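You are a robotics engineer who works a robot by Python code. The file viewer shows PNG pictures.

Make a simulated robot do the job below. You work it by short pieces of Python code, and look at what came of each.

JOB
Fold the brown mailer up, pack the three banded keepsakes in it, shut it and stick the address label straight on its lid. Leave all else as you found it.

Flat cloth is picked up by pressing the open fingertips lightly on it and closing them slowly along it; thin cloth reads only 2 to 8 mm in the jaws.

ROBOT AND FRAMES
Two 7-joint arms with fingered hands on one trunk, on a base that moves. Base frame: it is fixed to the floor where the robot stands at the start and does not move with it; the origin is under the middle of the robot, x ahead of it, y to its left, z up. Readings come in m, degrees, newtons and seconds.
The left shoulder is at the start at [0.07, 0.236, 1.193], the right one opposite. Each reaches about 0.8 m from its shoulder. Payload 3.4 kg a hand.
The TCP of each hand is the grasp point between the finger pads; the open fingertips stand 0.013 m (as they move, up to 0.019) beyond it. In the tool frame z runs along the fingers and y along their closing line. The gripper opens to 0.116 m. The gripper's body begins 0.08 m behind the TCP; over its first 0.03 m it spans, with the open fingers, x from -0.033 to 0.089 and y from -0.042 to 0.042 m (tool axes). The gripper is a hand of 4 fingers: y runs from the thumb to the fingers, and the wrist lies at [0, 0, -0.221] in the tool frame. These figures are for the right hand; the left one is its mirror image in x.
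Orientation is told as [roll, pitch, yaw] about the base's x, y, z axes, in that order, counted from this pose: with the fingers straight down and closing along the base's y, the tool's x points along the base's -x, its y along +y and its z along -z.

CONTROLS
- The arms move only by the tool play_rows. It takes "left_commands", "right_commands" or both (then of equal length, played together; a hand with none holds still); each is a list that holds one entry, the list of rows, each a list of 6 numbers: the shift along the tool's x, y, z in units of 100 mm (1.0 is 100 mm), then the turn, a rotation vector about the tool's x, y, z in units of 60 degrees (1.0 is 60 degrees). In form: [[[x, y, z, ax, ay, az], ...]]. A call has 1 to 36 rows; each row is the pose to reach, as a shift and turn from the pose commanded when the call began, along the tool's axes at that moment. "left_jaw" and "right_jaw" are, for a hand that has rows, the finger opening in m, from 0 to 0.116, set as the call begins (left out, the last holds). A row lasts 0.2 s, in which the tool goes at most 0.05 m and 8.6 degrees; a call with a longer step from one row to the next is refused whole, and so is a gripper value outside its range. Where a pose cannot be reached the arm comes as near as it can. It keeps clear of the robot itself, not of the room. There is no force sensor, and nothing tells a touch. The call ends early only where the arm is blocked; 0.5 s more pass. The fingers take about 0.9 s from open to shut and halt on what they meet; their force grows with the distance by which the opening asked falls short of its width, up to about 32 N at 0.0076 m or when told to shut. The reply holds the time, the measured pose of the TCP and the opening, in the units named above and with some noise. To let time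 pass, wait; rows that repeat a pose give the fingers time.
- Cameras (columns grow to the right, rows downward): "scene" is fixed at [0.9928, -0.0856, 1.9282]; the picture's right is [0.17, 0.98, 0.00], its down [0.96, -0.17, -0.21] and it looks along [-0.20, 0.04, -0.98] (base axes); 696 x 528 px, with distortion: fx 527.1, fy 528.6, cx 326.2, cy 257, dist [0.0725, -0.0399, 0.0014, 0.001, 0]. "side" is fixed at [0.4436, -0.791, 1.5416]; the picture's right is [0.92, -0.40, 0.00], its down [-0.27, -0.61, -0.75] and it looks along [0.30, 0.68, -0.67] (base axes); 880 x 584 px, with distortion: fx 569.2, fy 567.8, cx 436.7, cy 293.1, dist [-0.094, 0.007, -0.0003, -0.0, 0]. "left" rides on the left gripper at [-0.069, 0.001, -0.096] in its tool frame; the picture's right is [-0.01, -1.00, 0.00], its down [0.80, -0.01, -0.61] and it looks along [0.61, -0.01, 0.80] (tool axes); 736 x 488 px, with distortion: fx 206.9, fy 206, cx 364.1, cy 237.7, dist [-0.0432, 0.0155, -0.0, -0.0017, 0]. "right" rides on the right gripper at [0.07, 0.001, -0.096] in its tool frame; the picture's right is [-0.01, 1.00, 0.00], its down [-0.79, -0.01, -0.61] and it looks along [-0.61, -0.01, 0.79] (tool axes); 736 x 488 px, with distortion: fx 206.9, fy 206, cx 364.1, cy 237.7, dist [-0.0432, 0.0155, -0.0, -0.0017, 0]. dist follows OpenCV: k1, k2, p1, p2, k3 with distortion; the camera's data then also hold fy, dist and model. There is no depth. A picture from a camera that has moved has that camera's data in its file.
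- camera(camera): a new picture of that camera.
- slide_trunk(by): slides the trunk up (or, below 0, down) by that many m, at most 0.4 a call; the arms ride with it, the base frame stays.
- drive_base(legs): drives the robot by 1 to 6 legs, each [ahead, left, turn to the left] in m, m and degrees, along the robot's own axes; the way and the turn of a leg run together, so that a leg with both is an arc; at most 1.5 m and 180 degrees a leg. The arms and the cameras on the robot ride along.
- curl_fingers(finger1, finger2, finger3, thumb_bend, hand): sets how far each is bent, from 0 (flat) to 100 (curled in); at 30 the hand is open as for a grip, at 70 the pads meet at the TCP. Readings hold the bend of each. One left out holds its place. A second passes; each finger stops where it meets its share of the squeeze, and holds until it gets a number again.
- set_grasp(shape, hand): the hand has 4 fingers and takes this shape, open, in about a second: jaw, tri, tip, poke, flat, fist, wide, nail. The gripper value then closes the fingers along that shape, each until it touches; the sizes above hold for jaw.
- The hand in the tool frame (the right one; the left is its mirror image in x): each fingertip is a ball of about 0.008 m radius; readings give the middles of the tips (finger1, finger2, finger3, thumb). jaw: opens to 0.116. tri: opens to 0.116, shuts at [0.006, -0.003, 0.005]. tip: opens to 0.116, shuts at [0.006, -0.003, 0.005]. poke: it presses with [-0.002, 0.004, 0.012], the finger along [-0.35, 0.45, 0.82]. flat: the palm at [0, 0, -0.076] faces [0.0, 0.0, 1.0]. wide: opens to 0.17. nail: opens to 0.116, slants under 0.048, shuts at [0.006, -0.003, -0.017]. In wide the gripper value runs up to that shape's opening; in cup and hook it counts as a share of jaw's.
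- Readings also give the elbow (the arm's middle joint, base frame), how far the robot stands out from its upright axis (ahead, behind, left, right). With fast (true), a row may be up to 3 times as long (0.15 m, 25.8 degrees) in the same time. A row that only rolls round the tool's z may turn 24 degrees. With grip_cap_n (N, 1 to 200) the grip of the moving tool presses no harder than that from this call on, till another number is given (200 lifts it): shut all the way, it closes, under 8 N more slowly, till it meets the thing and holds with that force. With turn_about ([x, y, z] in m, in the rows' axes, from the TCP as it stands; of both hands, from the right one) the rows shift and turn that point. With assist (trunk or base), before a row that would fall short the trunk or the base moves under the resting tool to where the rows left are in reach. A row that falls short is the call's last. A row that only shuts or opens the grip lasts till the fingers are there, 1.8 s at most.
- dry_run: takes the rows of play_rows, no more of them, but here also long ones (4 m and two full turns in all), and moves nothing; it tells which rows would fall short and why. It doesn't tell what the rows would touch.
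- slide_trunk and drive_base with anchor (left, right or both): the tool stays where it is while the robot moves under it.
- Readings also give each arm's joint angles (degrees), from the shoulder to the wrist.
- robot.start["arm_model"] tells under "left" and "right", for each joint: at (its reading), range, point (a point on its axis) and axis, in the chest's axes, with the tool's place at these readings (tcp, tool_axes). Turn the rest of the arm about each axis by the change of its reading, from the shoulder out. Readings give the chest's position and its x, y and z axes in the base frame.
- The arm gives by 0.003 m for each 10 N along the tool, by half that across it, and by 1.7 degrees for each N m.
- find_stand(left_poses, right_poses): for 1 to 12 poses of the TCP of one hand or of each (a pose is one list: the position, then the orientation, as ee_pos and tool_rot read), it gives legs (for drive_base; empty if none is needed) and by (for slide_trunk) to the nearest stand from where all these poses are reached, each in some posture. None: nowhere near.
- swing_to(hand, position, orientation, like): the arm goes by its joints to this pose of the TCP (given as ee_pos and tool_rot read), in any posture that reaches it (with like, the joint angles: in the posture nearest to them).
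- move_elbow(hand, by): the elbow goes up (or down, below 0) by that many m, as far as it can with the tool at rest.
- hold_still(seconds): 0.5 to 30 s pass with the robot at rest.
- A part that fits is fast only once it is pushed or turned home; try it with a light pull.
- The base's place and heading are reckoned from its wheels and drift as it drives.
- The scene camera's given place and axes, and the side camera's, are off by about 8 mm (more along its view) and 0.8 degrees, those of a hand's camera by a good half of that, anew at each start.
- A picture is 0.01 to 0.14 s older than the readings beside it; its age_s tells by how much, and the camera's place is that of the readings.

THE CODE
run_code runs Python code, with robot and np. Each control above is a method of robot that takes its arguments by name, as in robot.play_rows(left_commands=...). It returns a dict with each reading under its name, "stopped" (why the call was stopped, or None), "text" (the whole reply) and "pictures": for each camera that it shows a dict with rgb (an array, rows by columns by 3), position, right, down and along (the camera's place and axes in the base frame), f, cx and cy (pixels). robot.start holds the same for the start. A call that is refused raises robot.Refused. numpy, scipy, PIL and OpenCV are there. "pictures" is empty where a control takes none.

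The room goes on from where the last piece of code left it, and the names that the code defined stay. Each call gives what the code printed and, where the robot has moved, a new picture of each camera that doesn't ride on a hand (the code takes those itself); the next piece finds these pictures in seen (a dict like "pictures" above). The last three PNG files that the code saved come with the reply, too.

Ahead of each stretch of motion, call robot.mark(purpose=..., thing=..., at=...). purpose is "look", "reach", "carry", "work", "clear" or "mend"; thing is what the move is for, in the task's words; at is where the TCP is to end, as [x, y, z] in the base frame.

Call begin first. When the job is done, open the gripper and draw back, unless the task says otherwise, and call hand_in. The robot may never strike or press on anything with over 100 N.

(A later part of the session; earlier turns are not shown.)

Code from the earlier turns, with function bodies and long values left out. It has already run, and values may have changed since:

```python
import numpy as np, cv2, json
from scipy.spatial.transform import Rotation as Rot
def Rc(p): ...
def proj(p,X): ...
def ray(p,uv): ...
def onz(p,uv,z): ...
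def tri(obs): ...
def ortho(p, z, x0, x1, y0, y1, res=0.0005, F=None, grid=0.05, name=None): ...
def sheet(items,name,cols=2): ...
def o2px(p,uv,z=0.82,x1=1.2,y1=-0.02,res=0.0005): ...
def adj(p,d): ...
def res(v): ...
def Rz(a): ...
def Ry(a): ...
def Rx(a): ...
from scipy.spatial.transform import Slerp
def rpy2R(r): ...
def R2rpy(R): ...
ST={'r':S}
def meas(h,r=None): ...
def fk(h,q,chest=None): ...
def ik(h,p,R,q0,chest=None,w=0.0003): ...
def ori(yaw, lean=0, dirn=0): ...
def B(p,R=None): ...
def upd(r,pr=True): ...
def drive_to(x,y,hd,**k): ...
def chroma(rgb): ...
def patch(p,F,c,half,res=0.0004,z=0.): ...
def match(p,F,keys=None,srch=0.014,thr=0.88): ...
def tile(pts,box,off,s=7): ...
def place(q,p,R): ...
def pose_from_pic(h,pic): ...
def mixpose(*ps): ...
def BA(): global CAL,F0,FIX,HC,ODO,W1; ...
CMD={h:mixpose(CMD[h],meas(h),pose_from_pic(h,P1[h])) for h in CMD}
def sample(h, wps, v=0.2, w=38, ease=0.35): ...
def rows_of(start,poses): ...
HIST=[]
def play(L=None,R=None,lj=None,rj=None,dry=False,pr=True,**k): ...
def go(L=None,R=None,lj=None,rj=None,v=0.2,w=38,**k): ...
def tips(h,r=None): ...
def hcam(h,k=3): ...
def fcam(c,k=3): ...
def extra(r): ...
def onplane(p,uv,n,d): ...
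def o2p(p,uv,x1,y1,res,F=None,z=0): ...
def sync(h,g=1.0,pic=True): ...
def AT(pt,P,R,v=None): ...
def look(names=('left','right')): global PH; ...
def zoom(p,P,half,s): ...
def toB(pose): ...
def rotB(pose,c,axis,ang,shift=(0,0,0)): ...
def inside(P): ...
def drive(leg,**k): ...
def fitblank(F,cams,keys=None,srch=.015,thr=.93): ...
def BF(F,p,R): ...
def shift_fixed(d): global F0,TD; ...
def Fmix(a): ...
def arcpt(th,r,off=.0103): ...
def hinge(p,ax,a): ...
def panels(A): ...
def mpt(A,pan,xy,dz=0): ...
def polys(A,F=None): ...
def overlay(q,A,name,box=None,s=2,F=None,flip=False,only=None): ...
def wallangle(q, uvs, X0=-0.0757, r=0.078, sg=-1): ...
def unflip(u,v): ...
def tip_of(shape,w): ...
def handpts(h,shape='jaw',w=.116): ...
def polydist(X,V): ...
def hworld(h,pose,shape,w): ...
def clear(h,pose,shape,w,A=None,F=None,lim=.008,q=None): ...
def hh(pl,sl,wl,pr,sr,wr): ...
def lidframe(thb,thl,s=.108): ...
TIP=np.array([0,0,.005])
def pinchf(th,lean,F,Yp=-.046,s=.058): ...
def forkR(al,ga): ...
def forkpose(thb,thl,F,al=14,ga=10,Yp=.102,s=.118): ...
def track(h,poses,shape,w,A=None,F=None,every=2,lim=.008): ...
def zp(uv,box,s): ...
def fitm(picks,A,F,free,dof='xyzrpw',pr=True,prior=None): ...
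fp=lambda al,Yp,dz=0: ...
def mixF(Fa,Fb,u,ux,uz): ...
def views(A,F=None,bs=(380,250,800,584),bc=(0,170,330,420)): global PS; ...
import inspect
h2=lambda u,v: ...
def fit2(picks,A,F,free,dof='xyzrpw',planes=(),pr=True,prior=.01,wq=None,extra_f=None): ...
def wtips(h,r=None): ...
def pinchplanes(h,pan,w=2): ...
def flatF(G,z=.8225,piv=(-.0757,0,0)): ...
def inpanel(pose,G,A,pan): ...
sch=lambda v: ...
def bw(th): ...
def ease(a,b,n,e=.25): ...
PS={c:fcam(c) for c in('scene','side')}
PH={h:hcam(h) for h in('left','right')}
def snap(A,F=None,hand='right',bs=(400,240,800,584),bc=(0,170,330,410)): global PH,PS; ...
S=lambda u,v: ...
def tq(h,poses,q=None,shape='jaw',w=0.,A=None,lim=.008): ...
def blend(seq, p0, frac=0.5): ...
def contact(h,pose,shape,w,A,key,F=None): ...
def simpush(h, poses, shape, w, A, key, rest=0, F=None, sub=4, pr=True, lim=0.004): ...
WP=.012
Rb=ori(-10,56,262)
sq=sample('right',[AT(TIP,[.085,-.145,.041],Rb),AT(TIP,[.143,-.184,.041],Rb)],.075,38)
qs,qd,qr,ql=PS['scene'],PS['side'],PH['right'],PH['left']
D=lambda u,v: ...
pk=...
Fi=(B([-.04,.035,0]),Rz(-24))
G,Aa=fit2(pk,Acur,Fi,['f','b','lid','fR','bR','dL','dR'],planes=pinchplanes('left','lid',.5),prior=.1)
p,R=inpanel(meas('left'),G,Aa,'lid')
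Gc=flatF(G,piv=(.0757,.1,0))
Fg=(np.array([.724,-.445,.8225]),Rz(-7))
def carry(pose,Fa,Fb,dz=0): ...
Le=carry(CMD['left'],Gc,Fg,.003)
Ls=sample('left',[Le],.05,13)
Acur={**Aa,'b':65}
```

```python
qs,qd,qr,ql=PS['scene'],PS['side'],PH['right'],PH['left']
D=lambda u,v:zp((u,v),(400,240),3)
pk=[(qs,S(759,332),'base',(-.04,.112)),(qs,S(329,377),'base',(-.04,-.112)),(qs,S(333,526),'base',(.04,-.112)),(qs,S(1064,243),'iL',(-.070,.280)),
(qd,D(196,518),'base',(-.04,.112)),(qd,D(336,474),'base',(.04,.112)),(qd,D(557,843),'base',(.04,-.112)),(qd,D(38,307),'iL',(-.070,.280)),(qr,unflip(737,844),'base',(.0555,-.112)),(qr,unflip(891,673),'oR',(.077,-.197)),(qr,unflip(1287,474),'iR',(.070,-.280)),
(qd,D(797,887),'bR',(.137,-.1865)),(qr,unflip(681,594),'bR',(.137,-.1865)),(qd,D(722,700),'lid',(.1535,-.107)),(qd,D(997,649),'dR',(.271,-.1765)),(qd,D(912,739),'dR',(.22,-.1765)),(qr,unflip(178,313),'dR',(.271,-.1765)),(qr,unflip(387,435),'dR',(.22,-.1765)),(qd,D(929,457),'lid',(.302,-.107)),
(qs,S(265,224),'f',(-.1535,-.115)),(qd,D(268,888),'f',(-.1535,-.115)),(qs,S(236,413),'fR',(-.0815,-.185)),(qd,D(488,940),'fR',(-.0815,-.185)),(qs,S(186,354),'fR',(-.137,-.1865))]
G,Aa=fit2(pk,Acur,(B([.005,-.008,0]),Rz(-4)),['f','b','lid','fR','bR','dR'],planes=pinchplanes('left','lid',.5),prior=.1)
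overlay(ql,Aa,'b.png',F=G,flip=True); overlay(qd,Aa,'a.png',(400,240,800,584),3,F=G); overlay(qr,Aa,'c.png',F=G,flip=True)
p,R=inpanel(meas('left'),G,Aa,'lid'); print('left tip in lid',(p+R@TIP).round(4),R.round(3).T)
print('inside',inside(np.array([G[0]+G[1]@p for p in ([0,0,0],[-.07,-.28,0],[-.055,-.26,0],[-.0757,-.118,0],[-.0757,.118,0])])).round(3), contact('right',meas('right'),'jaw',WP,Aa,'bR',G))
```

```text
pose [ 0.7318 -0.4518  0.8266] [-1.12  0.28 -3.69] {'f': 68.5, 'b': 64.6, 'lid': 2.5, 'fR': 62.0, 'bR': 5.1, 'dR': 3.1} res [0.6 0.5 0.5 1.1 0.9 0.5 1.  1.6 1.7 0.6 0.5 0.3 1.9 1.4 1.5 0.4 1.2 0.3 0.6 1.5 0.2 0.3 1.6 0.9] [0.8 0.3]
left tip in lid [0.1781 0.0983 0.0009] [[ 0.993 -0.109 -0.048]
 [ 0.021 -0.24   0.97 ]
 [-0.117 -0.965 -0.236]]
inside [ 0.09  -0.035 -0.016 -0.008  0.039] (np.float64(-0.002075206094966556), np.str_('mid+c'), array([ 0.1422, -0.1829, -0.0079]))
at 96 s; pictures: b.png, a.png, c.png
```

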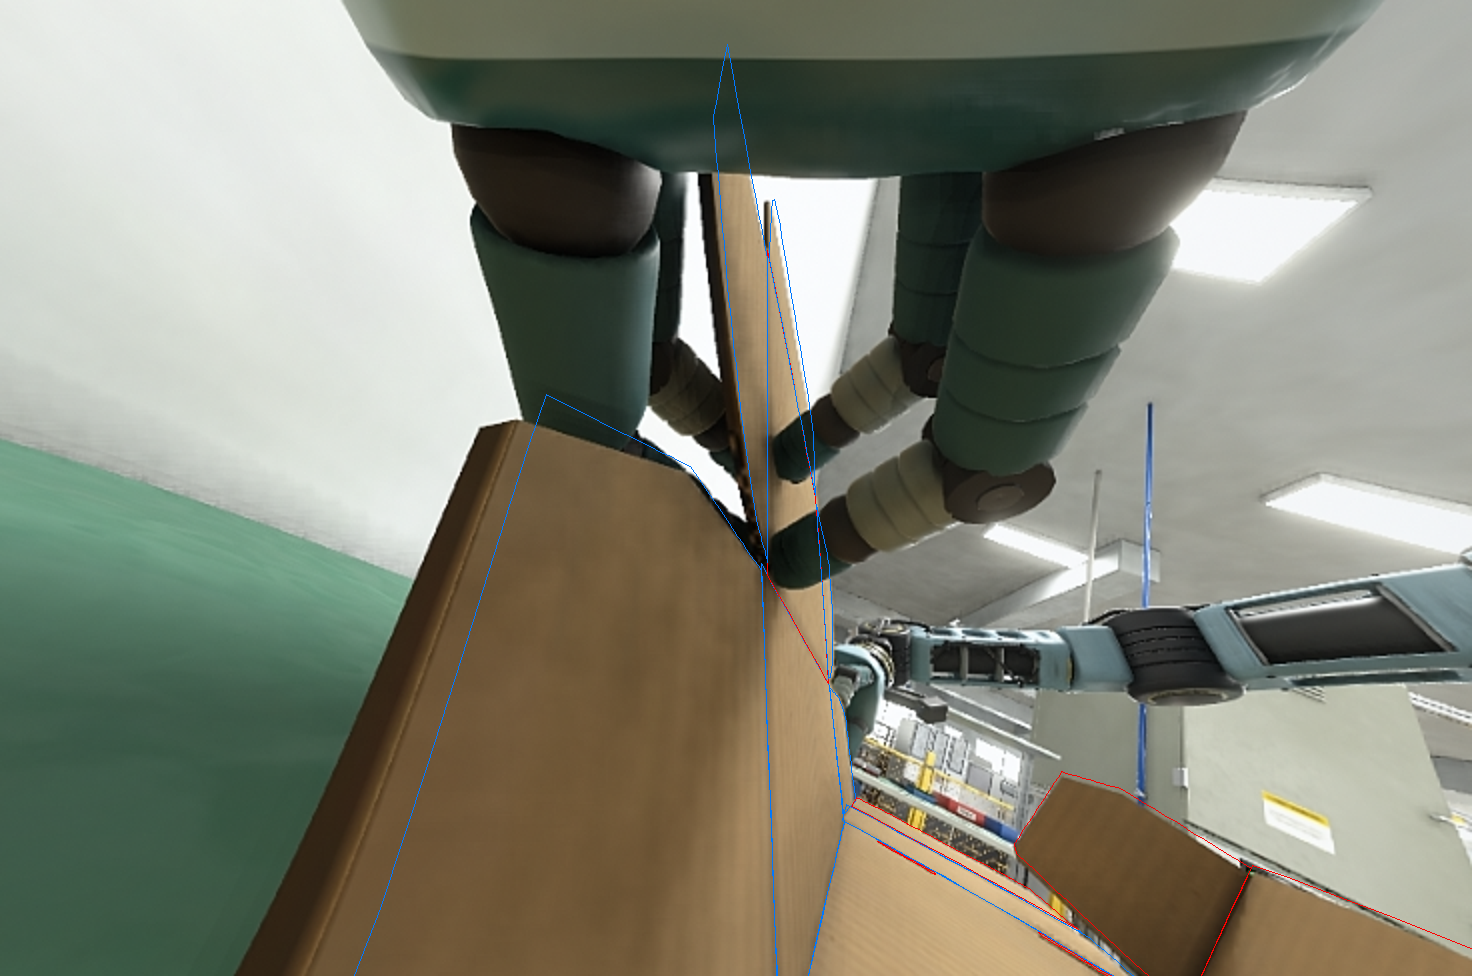

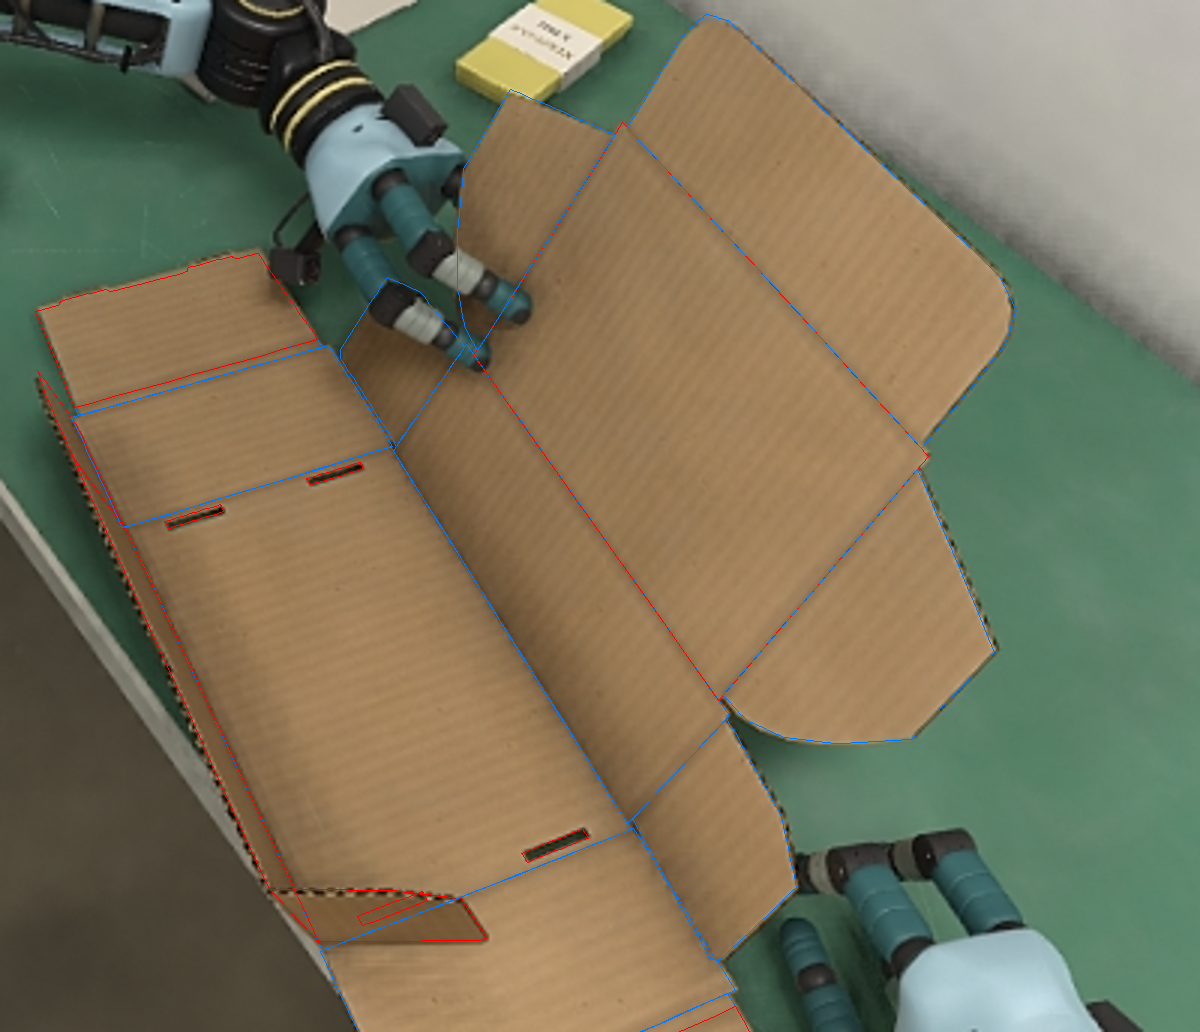

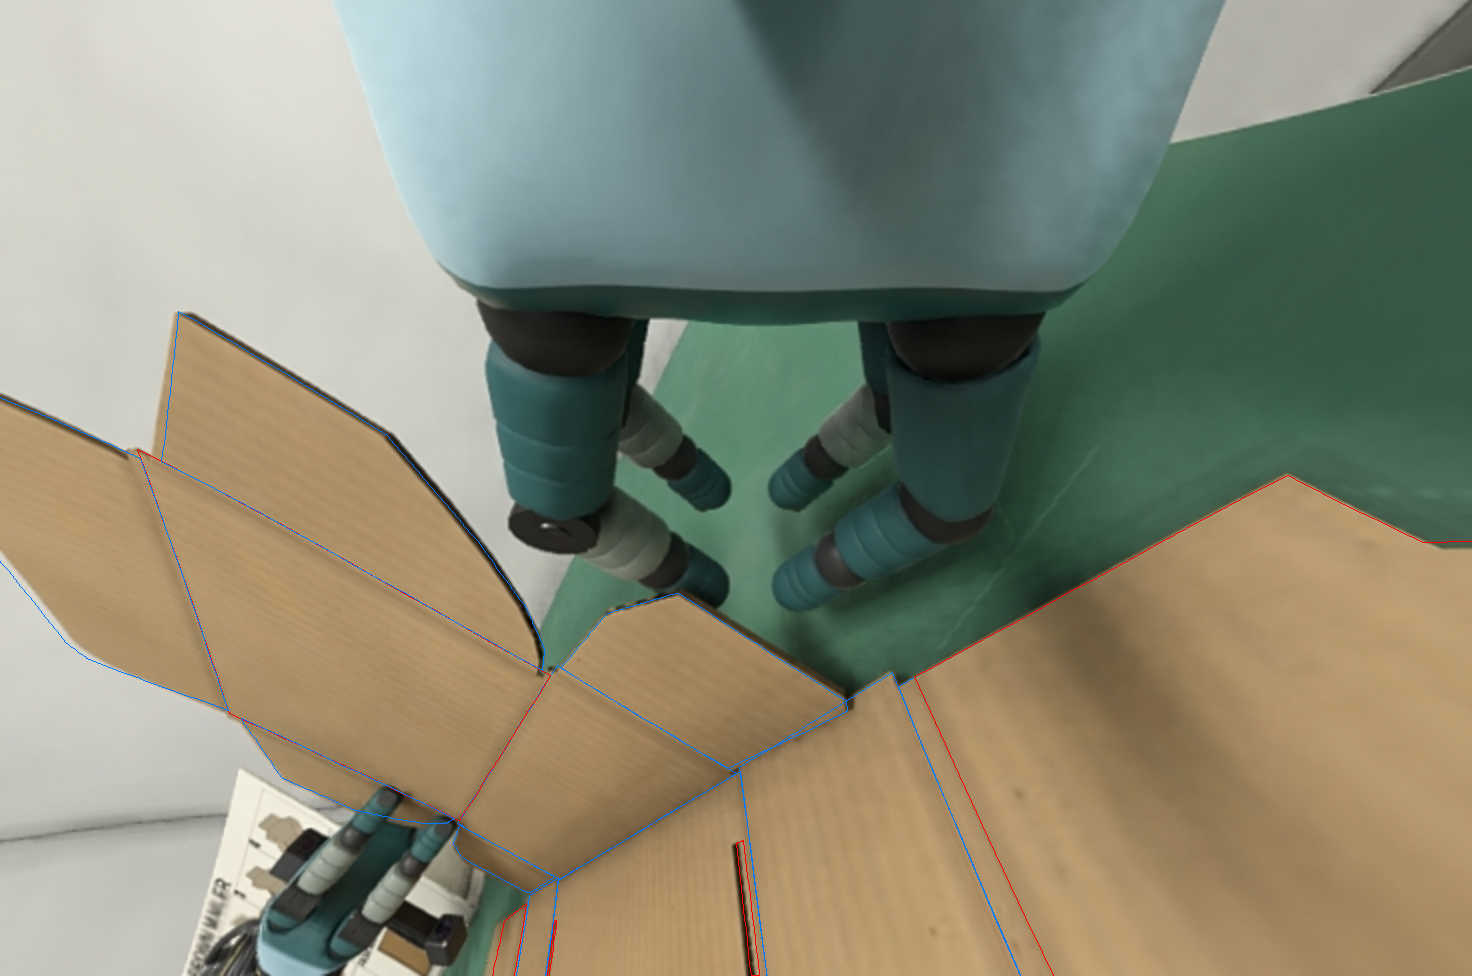

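```python
Gc=flatF(G,piv=(0,0,0)); Fg=(Gc[0]+Gc[1]@[-.008,0,0],Gc[1]); F0=Fg; Acur={**Aa,'bR':2,'dR':0}
Ld=(CMD['left'][0]+F0[1]@[-.008,0,-.003],CMD['left'][1]); s0=sample('left',[Ld],.03,20)
sv=CMD['left']; CMD['left']=Ld; p,R=toB(Ld); print(p,R.round(2))
Rp=ori(90); sl=Slerp([0,1],Rot.from_matrix([R,Rp])); Ru=lambda u:sl(u).as_matrix()
WL=.08
wl=[B(p+[-.008,.05,.004],Ru(.04)),B([.085,.203,.108],Ru(.22)),B([.025,.18,.115],Ru(.55)),B([.005,.10,.085],Ru(.88)),B([.004,.047,.035],Rp),B([.004,.045,.0065],Rp)+(.06,)]
sl_=sample('left',wl,.2,40)
track('left',sl_,'jaw',WL,Acur,F0,every=1,lim=.012); CMD['left']=sv
```

```text
[0.1178 0.1063 0.0904] [[ 0.44 -0.88  0.17]
 [-0.09 -0.23 -0.97]
 [ 0.89  0.41 -0.18]]
  l 0 [ 31.  45. -46.  80. -43.  52.  21.] 0.0 0.0 []
  l 1 [ 31.  49. -45.  81. -42.  54.  20.] 0.0 0.0 []
  l 2 [ 32.  55. -45.  84. -45.  57.  23.] 0.0 0.0 []
  l 3 [ 34.  61. -46.  89. -49.  59.  27.] 0.0 0.0 []
  l 4 [ 37.  64. -48.  95. -56.  59.  33.] 0.0 0.0 []
  l 5 [ 40.  66. -50. 102. -64.  60.  40.] 0.0 0.0 []
  l 6 [ 44.  67. -52. 108. -72.  63.  48.] 0.0 0.0 []
  l 7 [ 48.  65. -55. 113. -81.  67.  55.] 0.0 0.0 []
  l 8 [ 52.  60. -58. 115. -89.  73.  62.] 0.0 0.0 []
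  l 9 [ 56.  53. -62. 115. -97.  80.  68.] 0.0 0.0 []
  l 10 [  60.   44.  -67.  113. -103.   86.   73.] 0.0 0.0 []
  l 11 [  62.   35.  -72.  108. -108.   90.   76.] 0.0 0.0 []
  l 12 [  63.   26.  -77.  101. -112.   92.   77.] 0.0 0.0 []
  l 13 [  63.   22.  -80.   96. -115.   92.   77.] 0.0 0.0 []
  l 14 [  62.   21.  -81.   95. -116.   91.   76.] 0.0 0.0 ['table:tip+n 8', 'base:tip+n 5']
  l 15 [  61.   21.  -82.   94. -117.   90.   76.] 0.0 0.0 ['table:tip+n -1', 'base:tip+n -4']
  l 16 [  61.   21.  -82.   94. -117.   89.   76.] 0.0 0.0 ['table:tip+n -4', 'base:tip+n -8']
at 96 s; pictures: none, as the robot has not moved
```

```python
robot.mark(purpose='mend',thing='brown mailer',at=[float(x) for x in Ld[0]])
play(s0,None,pr=False)
robot.mark(purpose='reach',thing='brown mailer: base',at=[float(x) for x in sl_[-1][0]])
r=play([mixpose(Ld,sl_[0])]+sl_,None,lj=WL); snap(Acur)
```

```text
left B [0.004  0.0441 0.0127] err mm [ 0.  -0.9  6.2] rot [ 0.2 -0.1  0.3] open 0.079 q [  63.   21.  -83.   95. -116.   89.   77.]
right B [ 0.1286 -0.193   0.0427] err mm [-1.5  0.8 -1.1] rot [-0.3  0.   0.1] open 0.0113 q [ 64.  44. -83.  55. -38.  64.  84.]
t 101.0 stopped None
at 101 s; pictures: scene, side, b.png, a.png, c.png
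```

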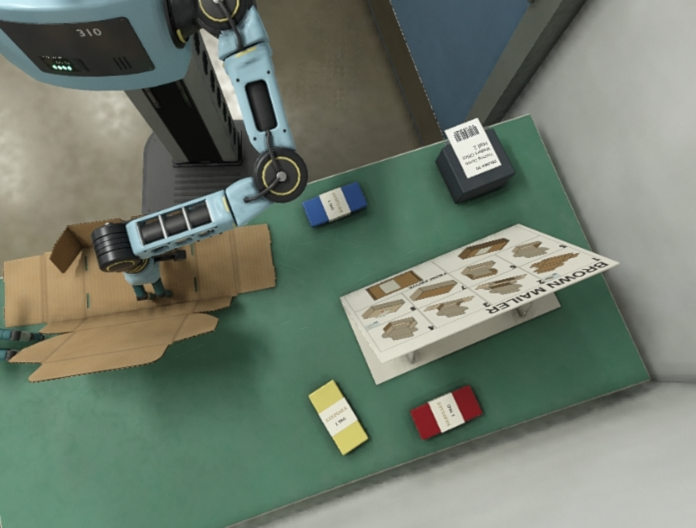

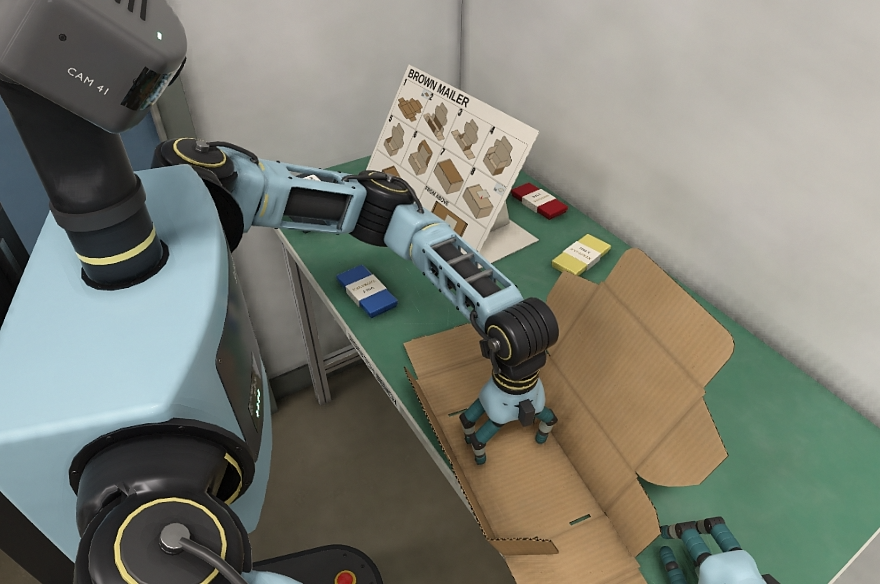

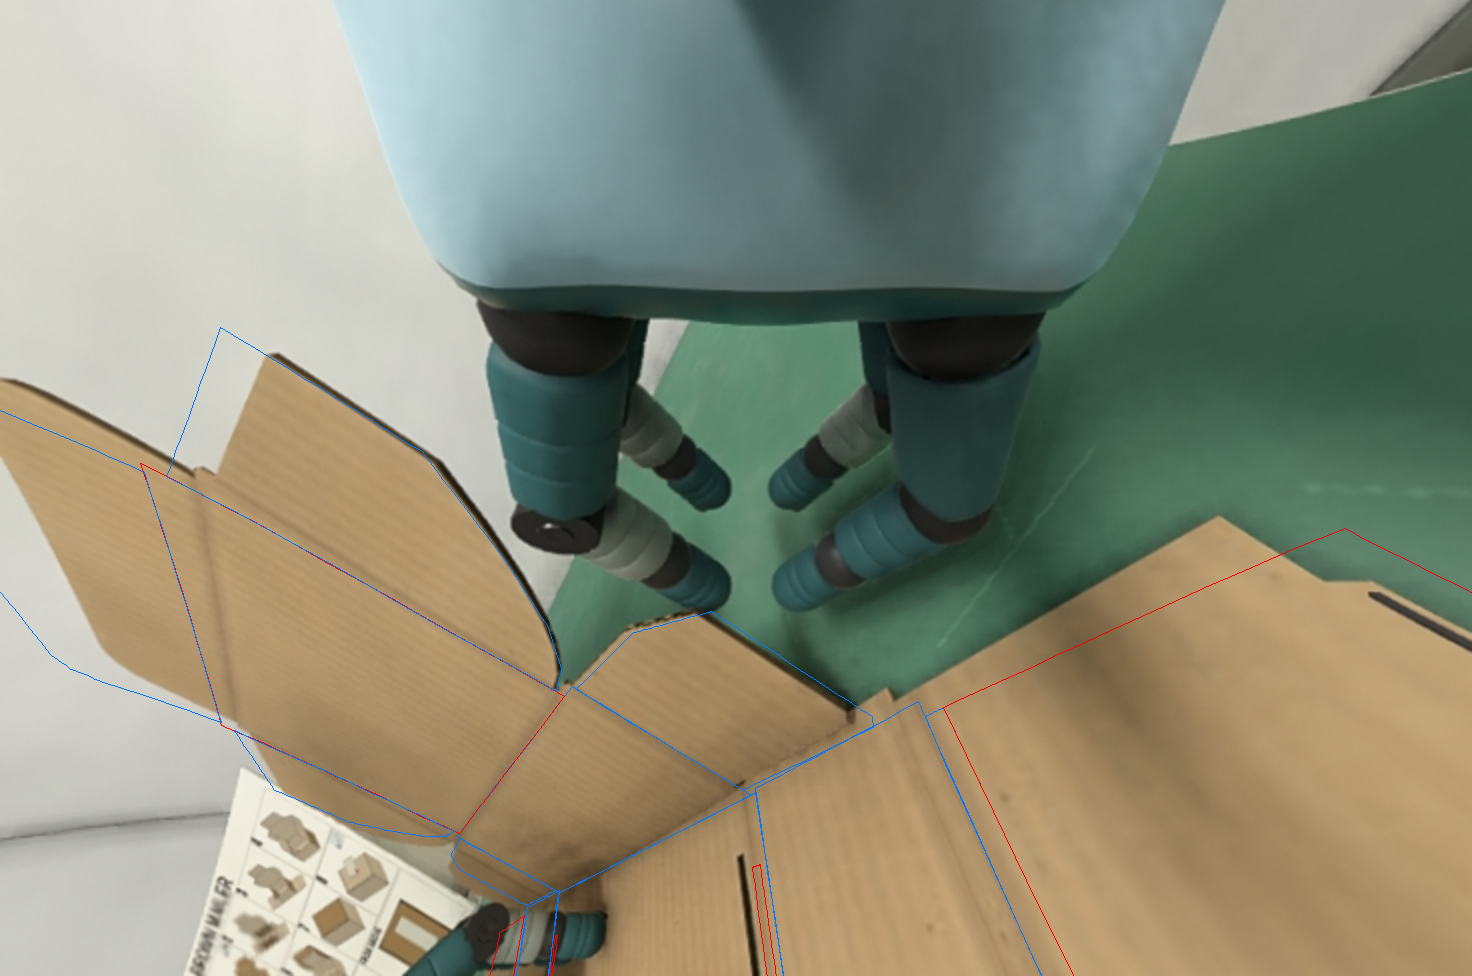

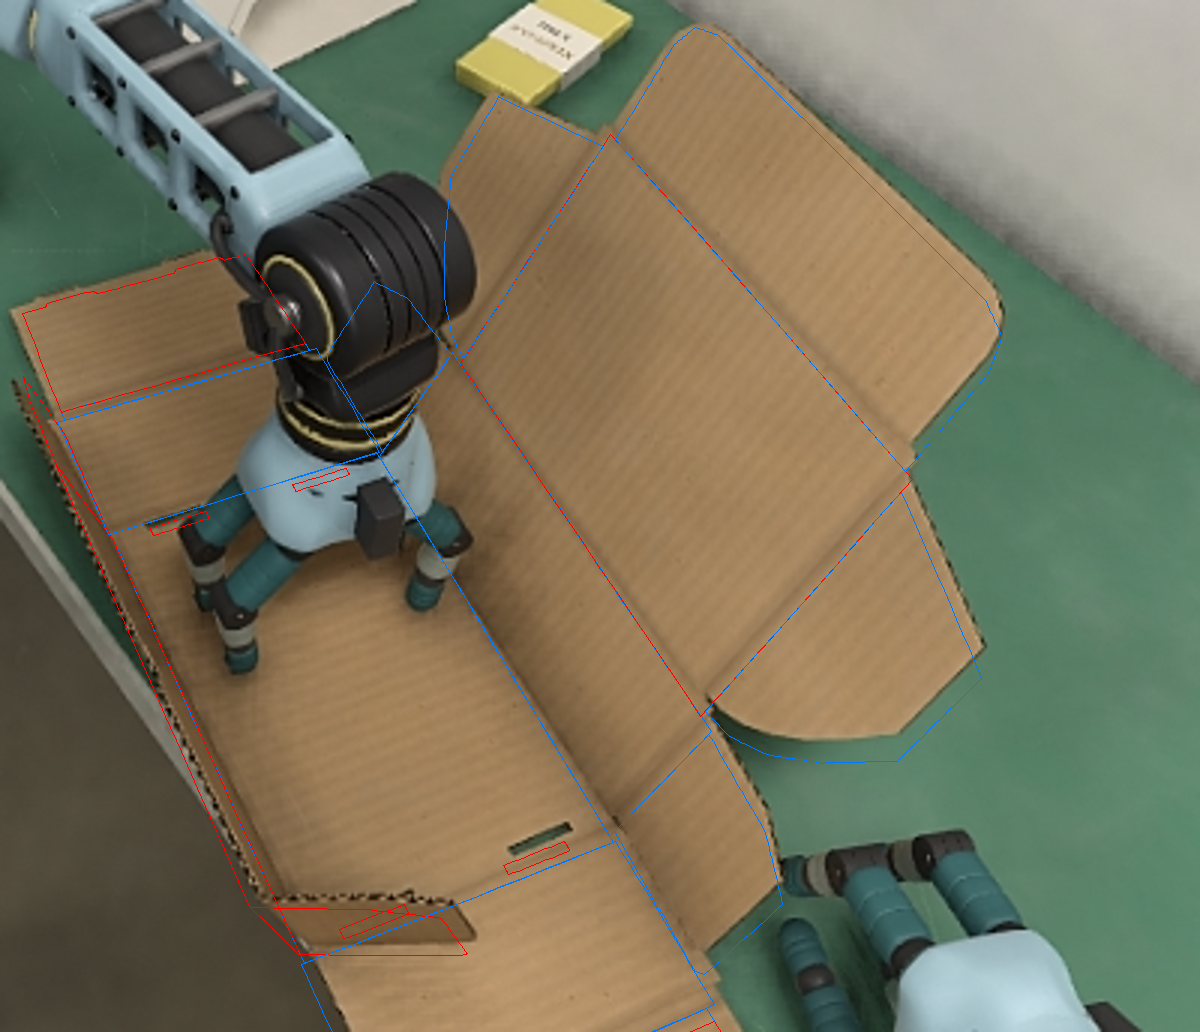

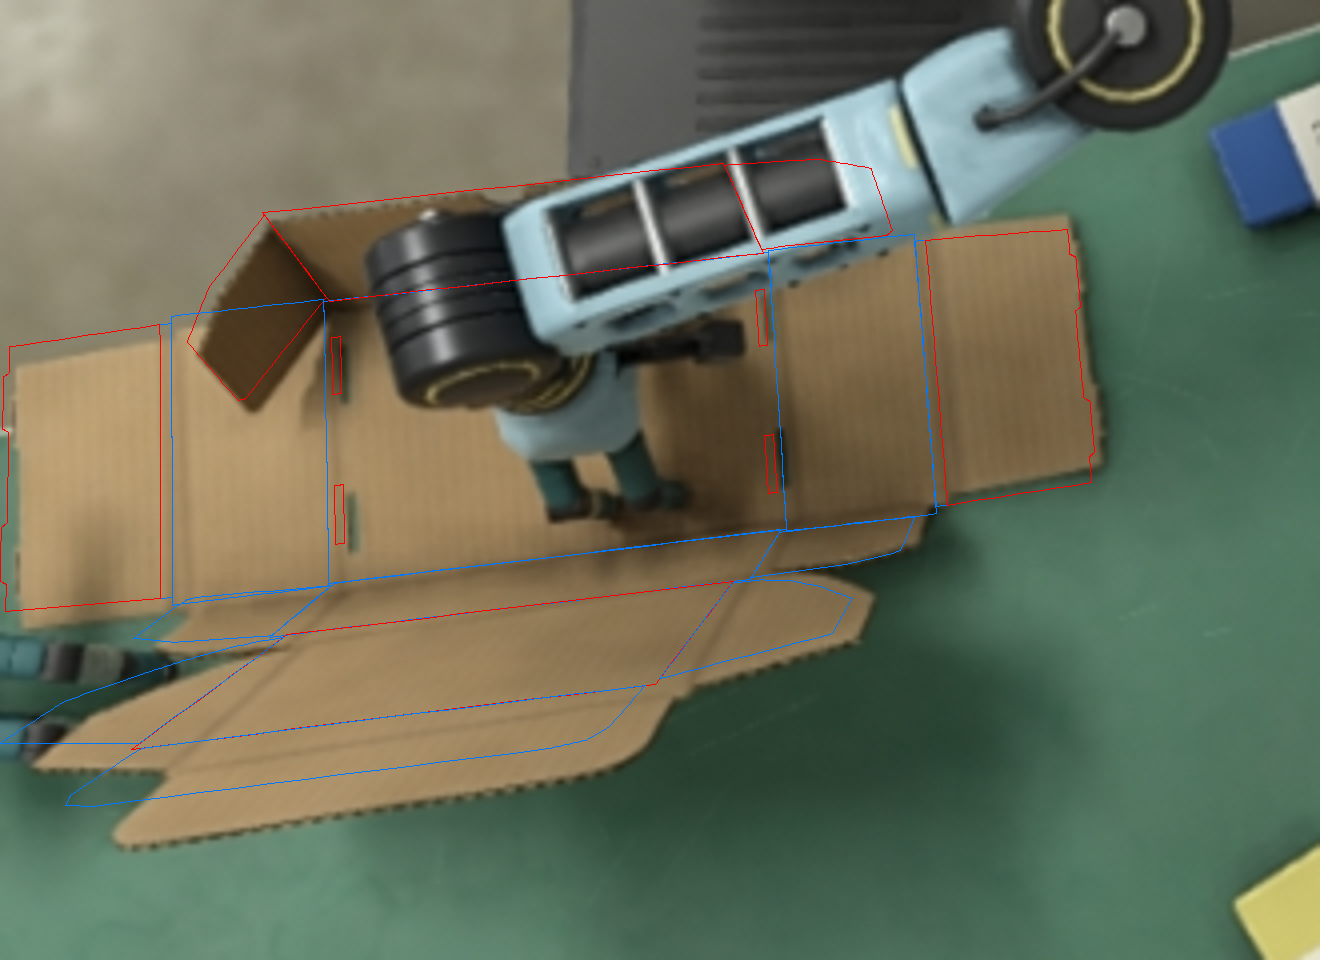

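```python
qs,qd,qr,ql=PS['scene'],PS['side'],PH['right'],PH['left']
pk=[(qs,S(343,374),'base',(-.04,-.112)),(qs,S(352,522),'base',(.04,-.112)),(qs,S(1069,215),'iL',(-.070,.280)),(qs,S(1101,465),'iL',(.070,.280)),(qs,S(21,628),'iR',(.070,-.280)),(qs,S(17,366),'iR',(-.070,-.280)),
(qd,D(540,838),'base',(.04,-.112)),(qd,D(11,312),'iL',(-.070,.280)),(qr,unflip(741,856),'base',(.0555,-.112)),(qr,unflip(887,688),'oR',(.077,-.197)),(qr,unflip(1218,516),'iR',(.070,-.280)),
(qd,D(779,883),'bR',(.137,-.1865)),(qr,unflip(706,613),'bR',(.137,-.1865)),(qd,D(706,698),'lid',(.1535,-.107)),(qd,D(985,646),'dR',(.271,-.1765)),(qd,D(899,733),'dR',(.22,-.1765)),(qr,unflip(269,354),'dR',(.271,-.1765)),(qr,unflip(433,461),'dR',(.22,-.1765)),(qd,D(914,455),'lid',(.302,-.107)),
(qs,S(271,218),'f',(-.1535,-.115)),(qd,D(260,898),'f',(-.1535,-.115)),(qs,S(253,412),'fR',(-.0815,-.185)),(qd,D(476,939),'fR',(-.0815,-.185))]
G,Aa=fit2(pk,Acur,F0,['f','b','lid','fR','bR','dR'],dof='xyzw',prior=.1)
F0=flatF(G,piv=(0,0,0)); Acur=Aa
print('inside',inside(np.array([B(p) for p in ([0,0,0],[-.07,-.28,0],[-.06,-.27,0],[-.0757,-.118,0],[-.0757,.118,0])])).round(3)); print(tips('left').round(4))
overlay(qr,Aa,'c.png',F=F0,flip=True)
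e0=W1 if 'W1' in globals() else None
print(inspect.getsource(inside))
```

```text
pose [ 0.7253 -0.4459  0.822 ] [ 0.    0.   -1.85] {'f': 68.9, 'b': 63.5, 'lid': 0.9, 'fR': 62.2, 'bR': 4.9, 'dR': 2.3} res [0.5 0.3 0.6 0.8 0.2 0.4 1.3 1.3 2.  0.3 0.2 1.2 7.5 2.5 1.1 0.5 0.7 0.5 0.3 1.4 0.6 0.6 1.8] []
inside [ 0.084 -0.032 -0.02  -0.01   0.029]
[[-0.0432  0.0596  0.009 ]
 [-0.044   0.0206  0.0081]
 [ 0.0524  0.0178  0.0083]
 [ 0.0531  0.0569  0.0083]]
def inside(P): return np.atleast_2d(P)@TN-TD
at 101 s; pictures: c.png
```

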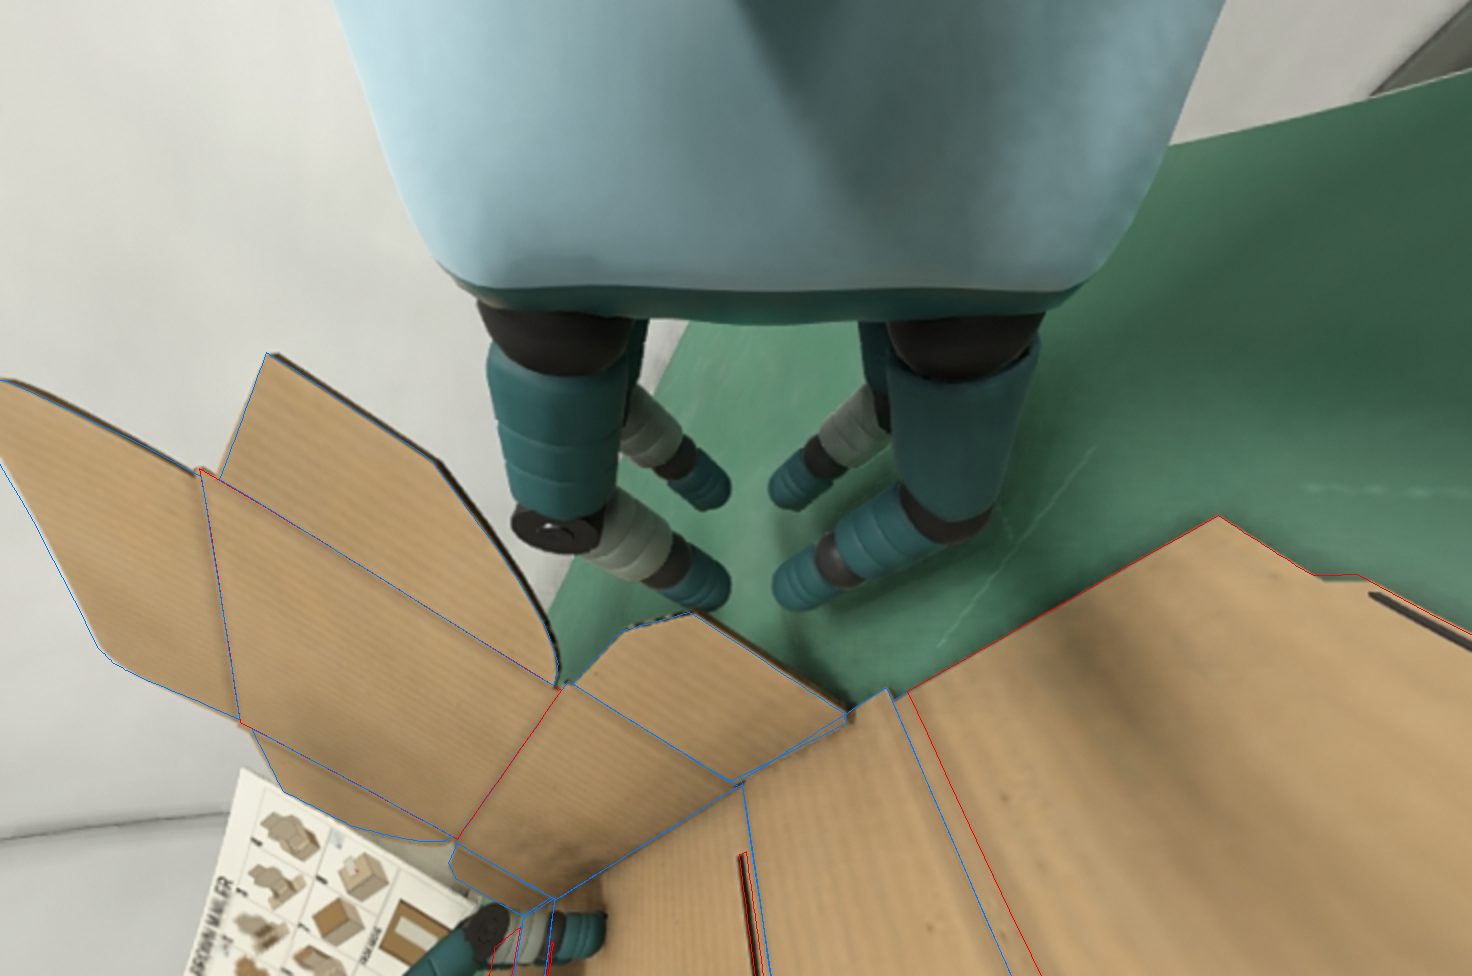

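```python
p,R=toB(CMD['right']); print(p+R@TIP)
Rb=ori(-16,56,260)
wb=[AT(TIP,[.128,-.180,.040],mixpose((p,R),(p,Rb))[1],.08),AT(TIP,[.084,-.171,.040],Rb,.11),AT(TIP,[.049,-.138,.041],Rb,.1),AT(TIP,[.042,-.091,.042],Rb,.07)]
sb=sample('right',wb,.2,38)
o=simpush('right',sb,'jaw',WP,Acur,'bR',lim=.008)
print(hh(CMD['left'],'jaw',WL,sb[-1],'jaw',WP))
```

```text
[ 0.1235 -0.1992  0.041 ]
0 [ 0.124 -0.199  0.044] bR 4.937477880567576 mid+c 1 [ 0.145 -0.185 -0.009] []
1 [ 0.127 -0.186  0.043] bR 4.937477880567576 mid+c 1 [ 0.146 -0.172 -0.01 ] []
2 [ 0.11  -0.179  0.043] bR 25.937477880567577 mid+c 1 [ 0.145 -0.17  -0.011] []
3 [ 0.088 -0.176  0.043] bR 43.93747788056758 mid+c 1 [ 0.142 -0.18  -0.012] []
4 [ 0.07  -0.168  0.043] bR 58.93747788056758 tip+c 0 [ 0.114 -0.17  -0.01 ] []
5 [ 0.055 -0.154  0.043] bR 76.93747788056757 tip+c 1 [ 0.108 -0.175 -0.01 ] []
6 [ 0.047 -0.138  0.044] bR 91.93747788056757 tip+c 0 [ 0.105 -0.178 -0.009] []
7 [ 0.044 -0.124  0.044] bR 103.93747788056757 tip+c 0 [ 0.104 -0.18  -0.01 ] []
8 [ 0.042 -0.111  0.044] bR 124.93747788056757 tip+n 0 [ 0.117 -0.149 -0.01 ] []
9 [ 0.041 -0.099  0.045] bR 137.93747788056757 tip+n 1 [ 0.117 -0.155 -0.01 ] []
10 [ 0.041 -0.095  0.045] bR 140.93747788056757 tip+n 0 [ 0.117 -0.158 -0.01 ] []
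box/mid+c 75
at 101 s; pictures: none, as the robot has not moved
```

```python
wb=[AT(TIP,[.128,-.180,.040],mixpose((p,R),(p,Rb))[1],.08),AT(TIP,[.086,-.169,.040],Rb,.11),AT(TIP,[.052,-.137,.041],Rb,.1),AT(TIP,[.043,-.090,.042],Rb,.07)]
sb=sample('right',wb,.2,38)
robot.mark(purpose='work',thing='brown mailer: back right ear',at=[float(x) for x in sb[-1][0]])
r=play(None,sb); Acur={**Acur,'bR':135}; snap(Acur)
```

```text
left B [0.0045 0.0371 0.0139] err mm [ 0.3 -2.4  7.4] rot [-0.1  0.  -0. ] open 0.0632 q [  63.   21.  -82.   95. -116.   89.   77.]
right B [ 0.0408 -0.0937  0.0435] err mm [-1.5  0.4 -1.3] rot [ 0.1 -0.   0.2] open 0.0116 q [ 62.  54. -88.  90. -46.  44. 101.]
t 103.8 stopped None
at 104 s; pictures: scene, side, b.png, a.png, c.png
```

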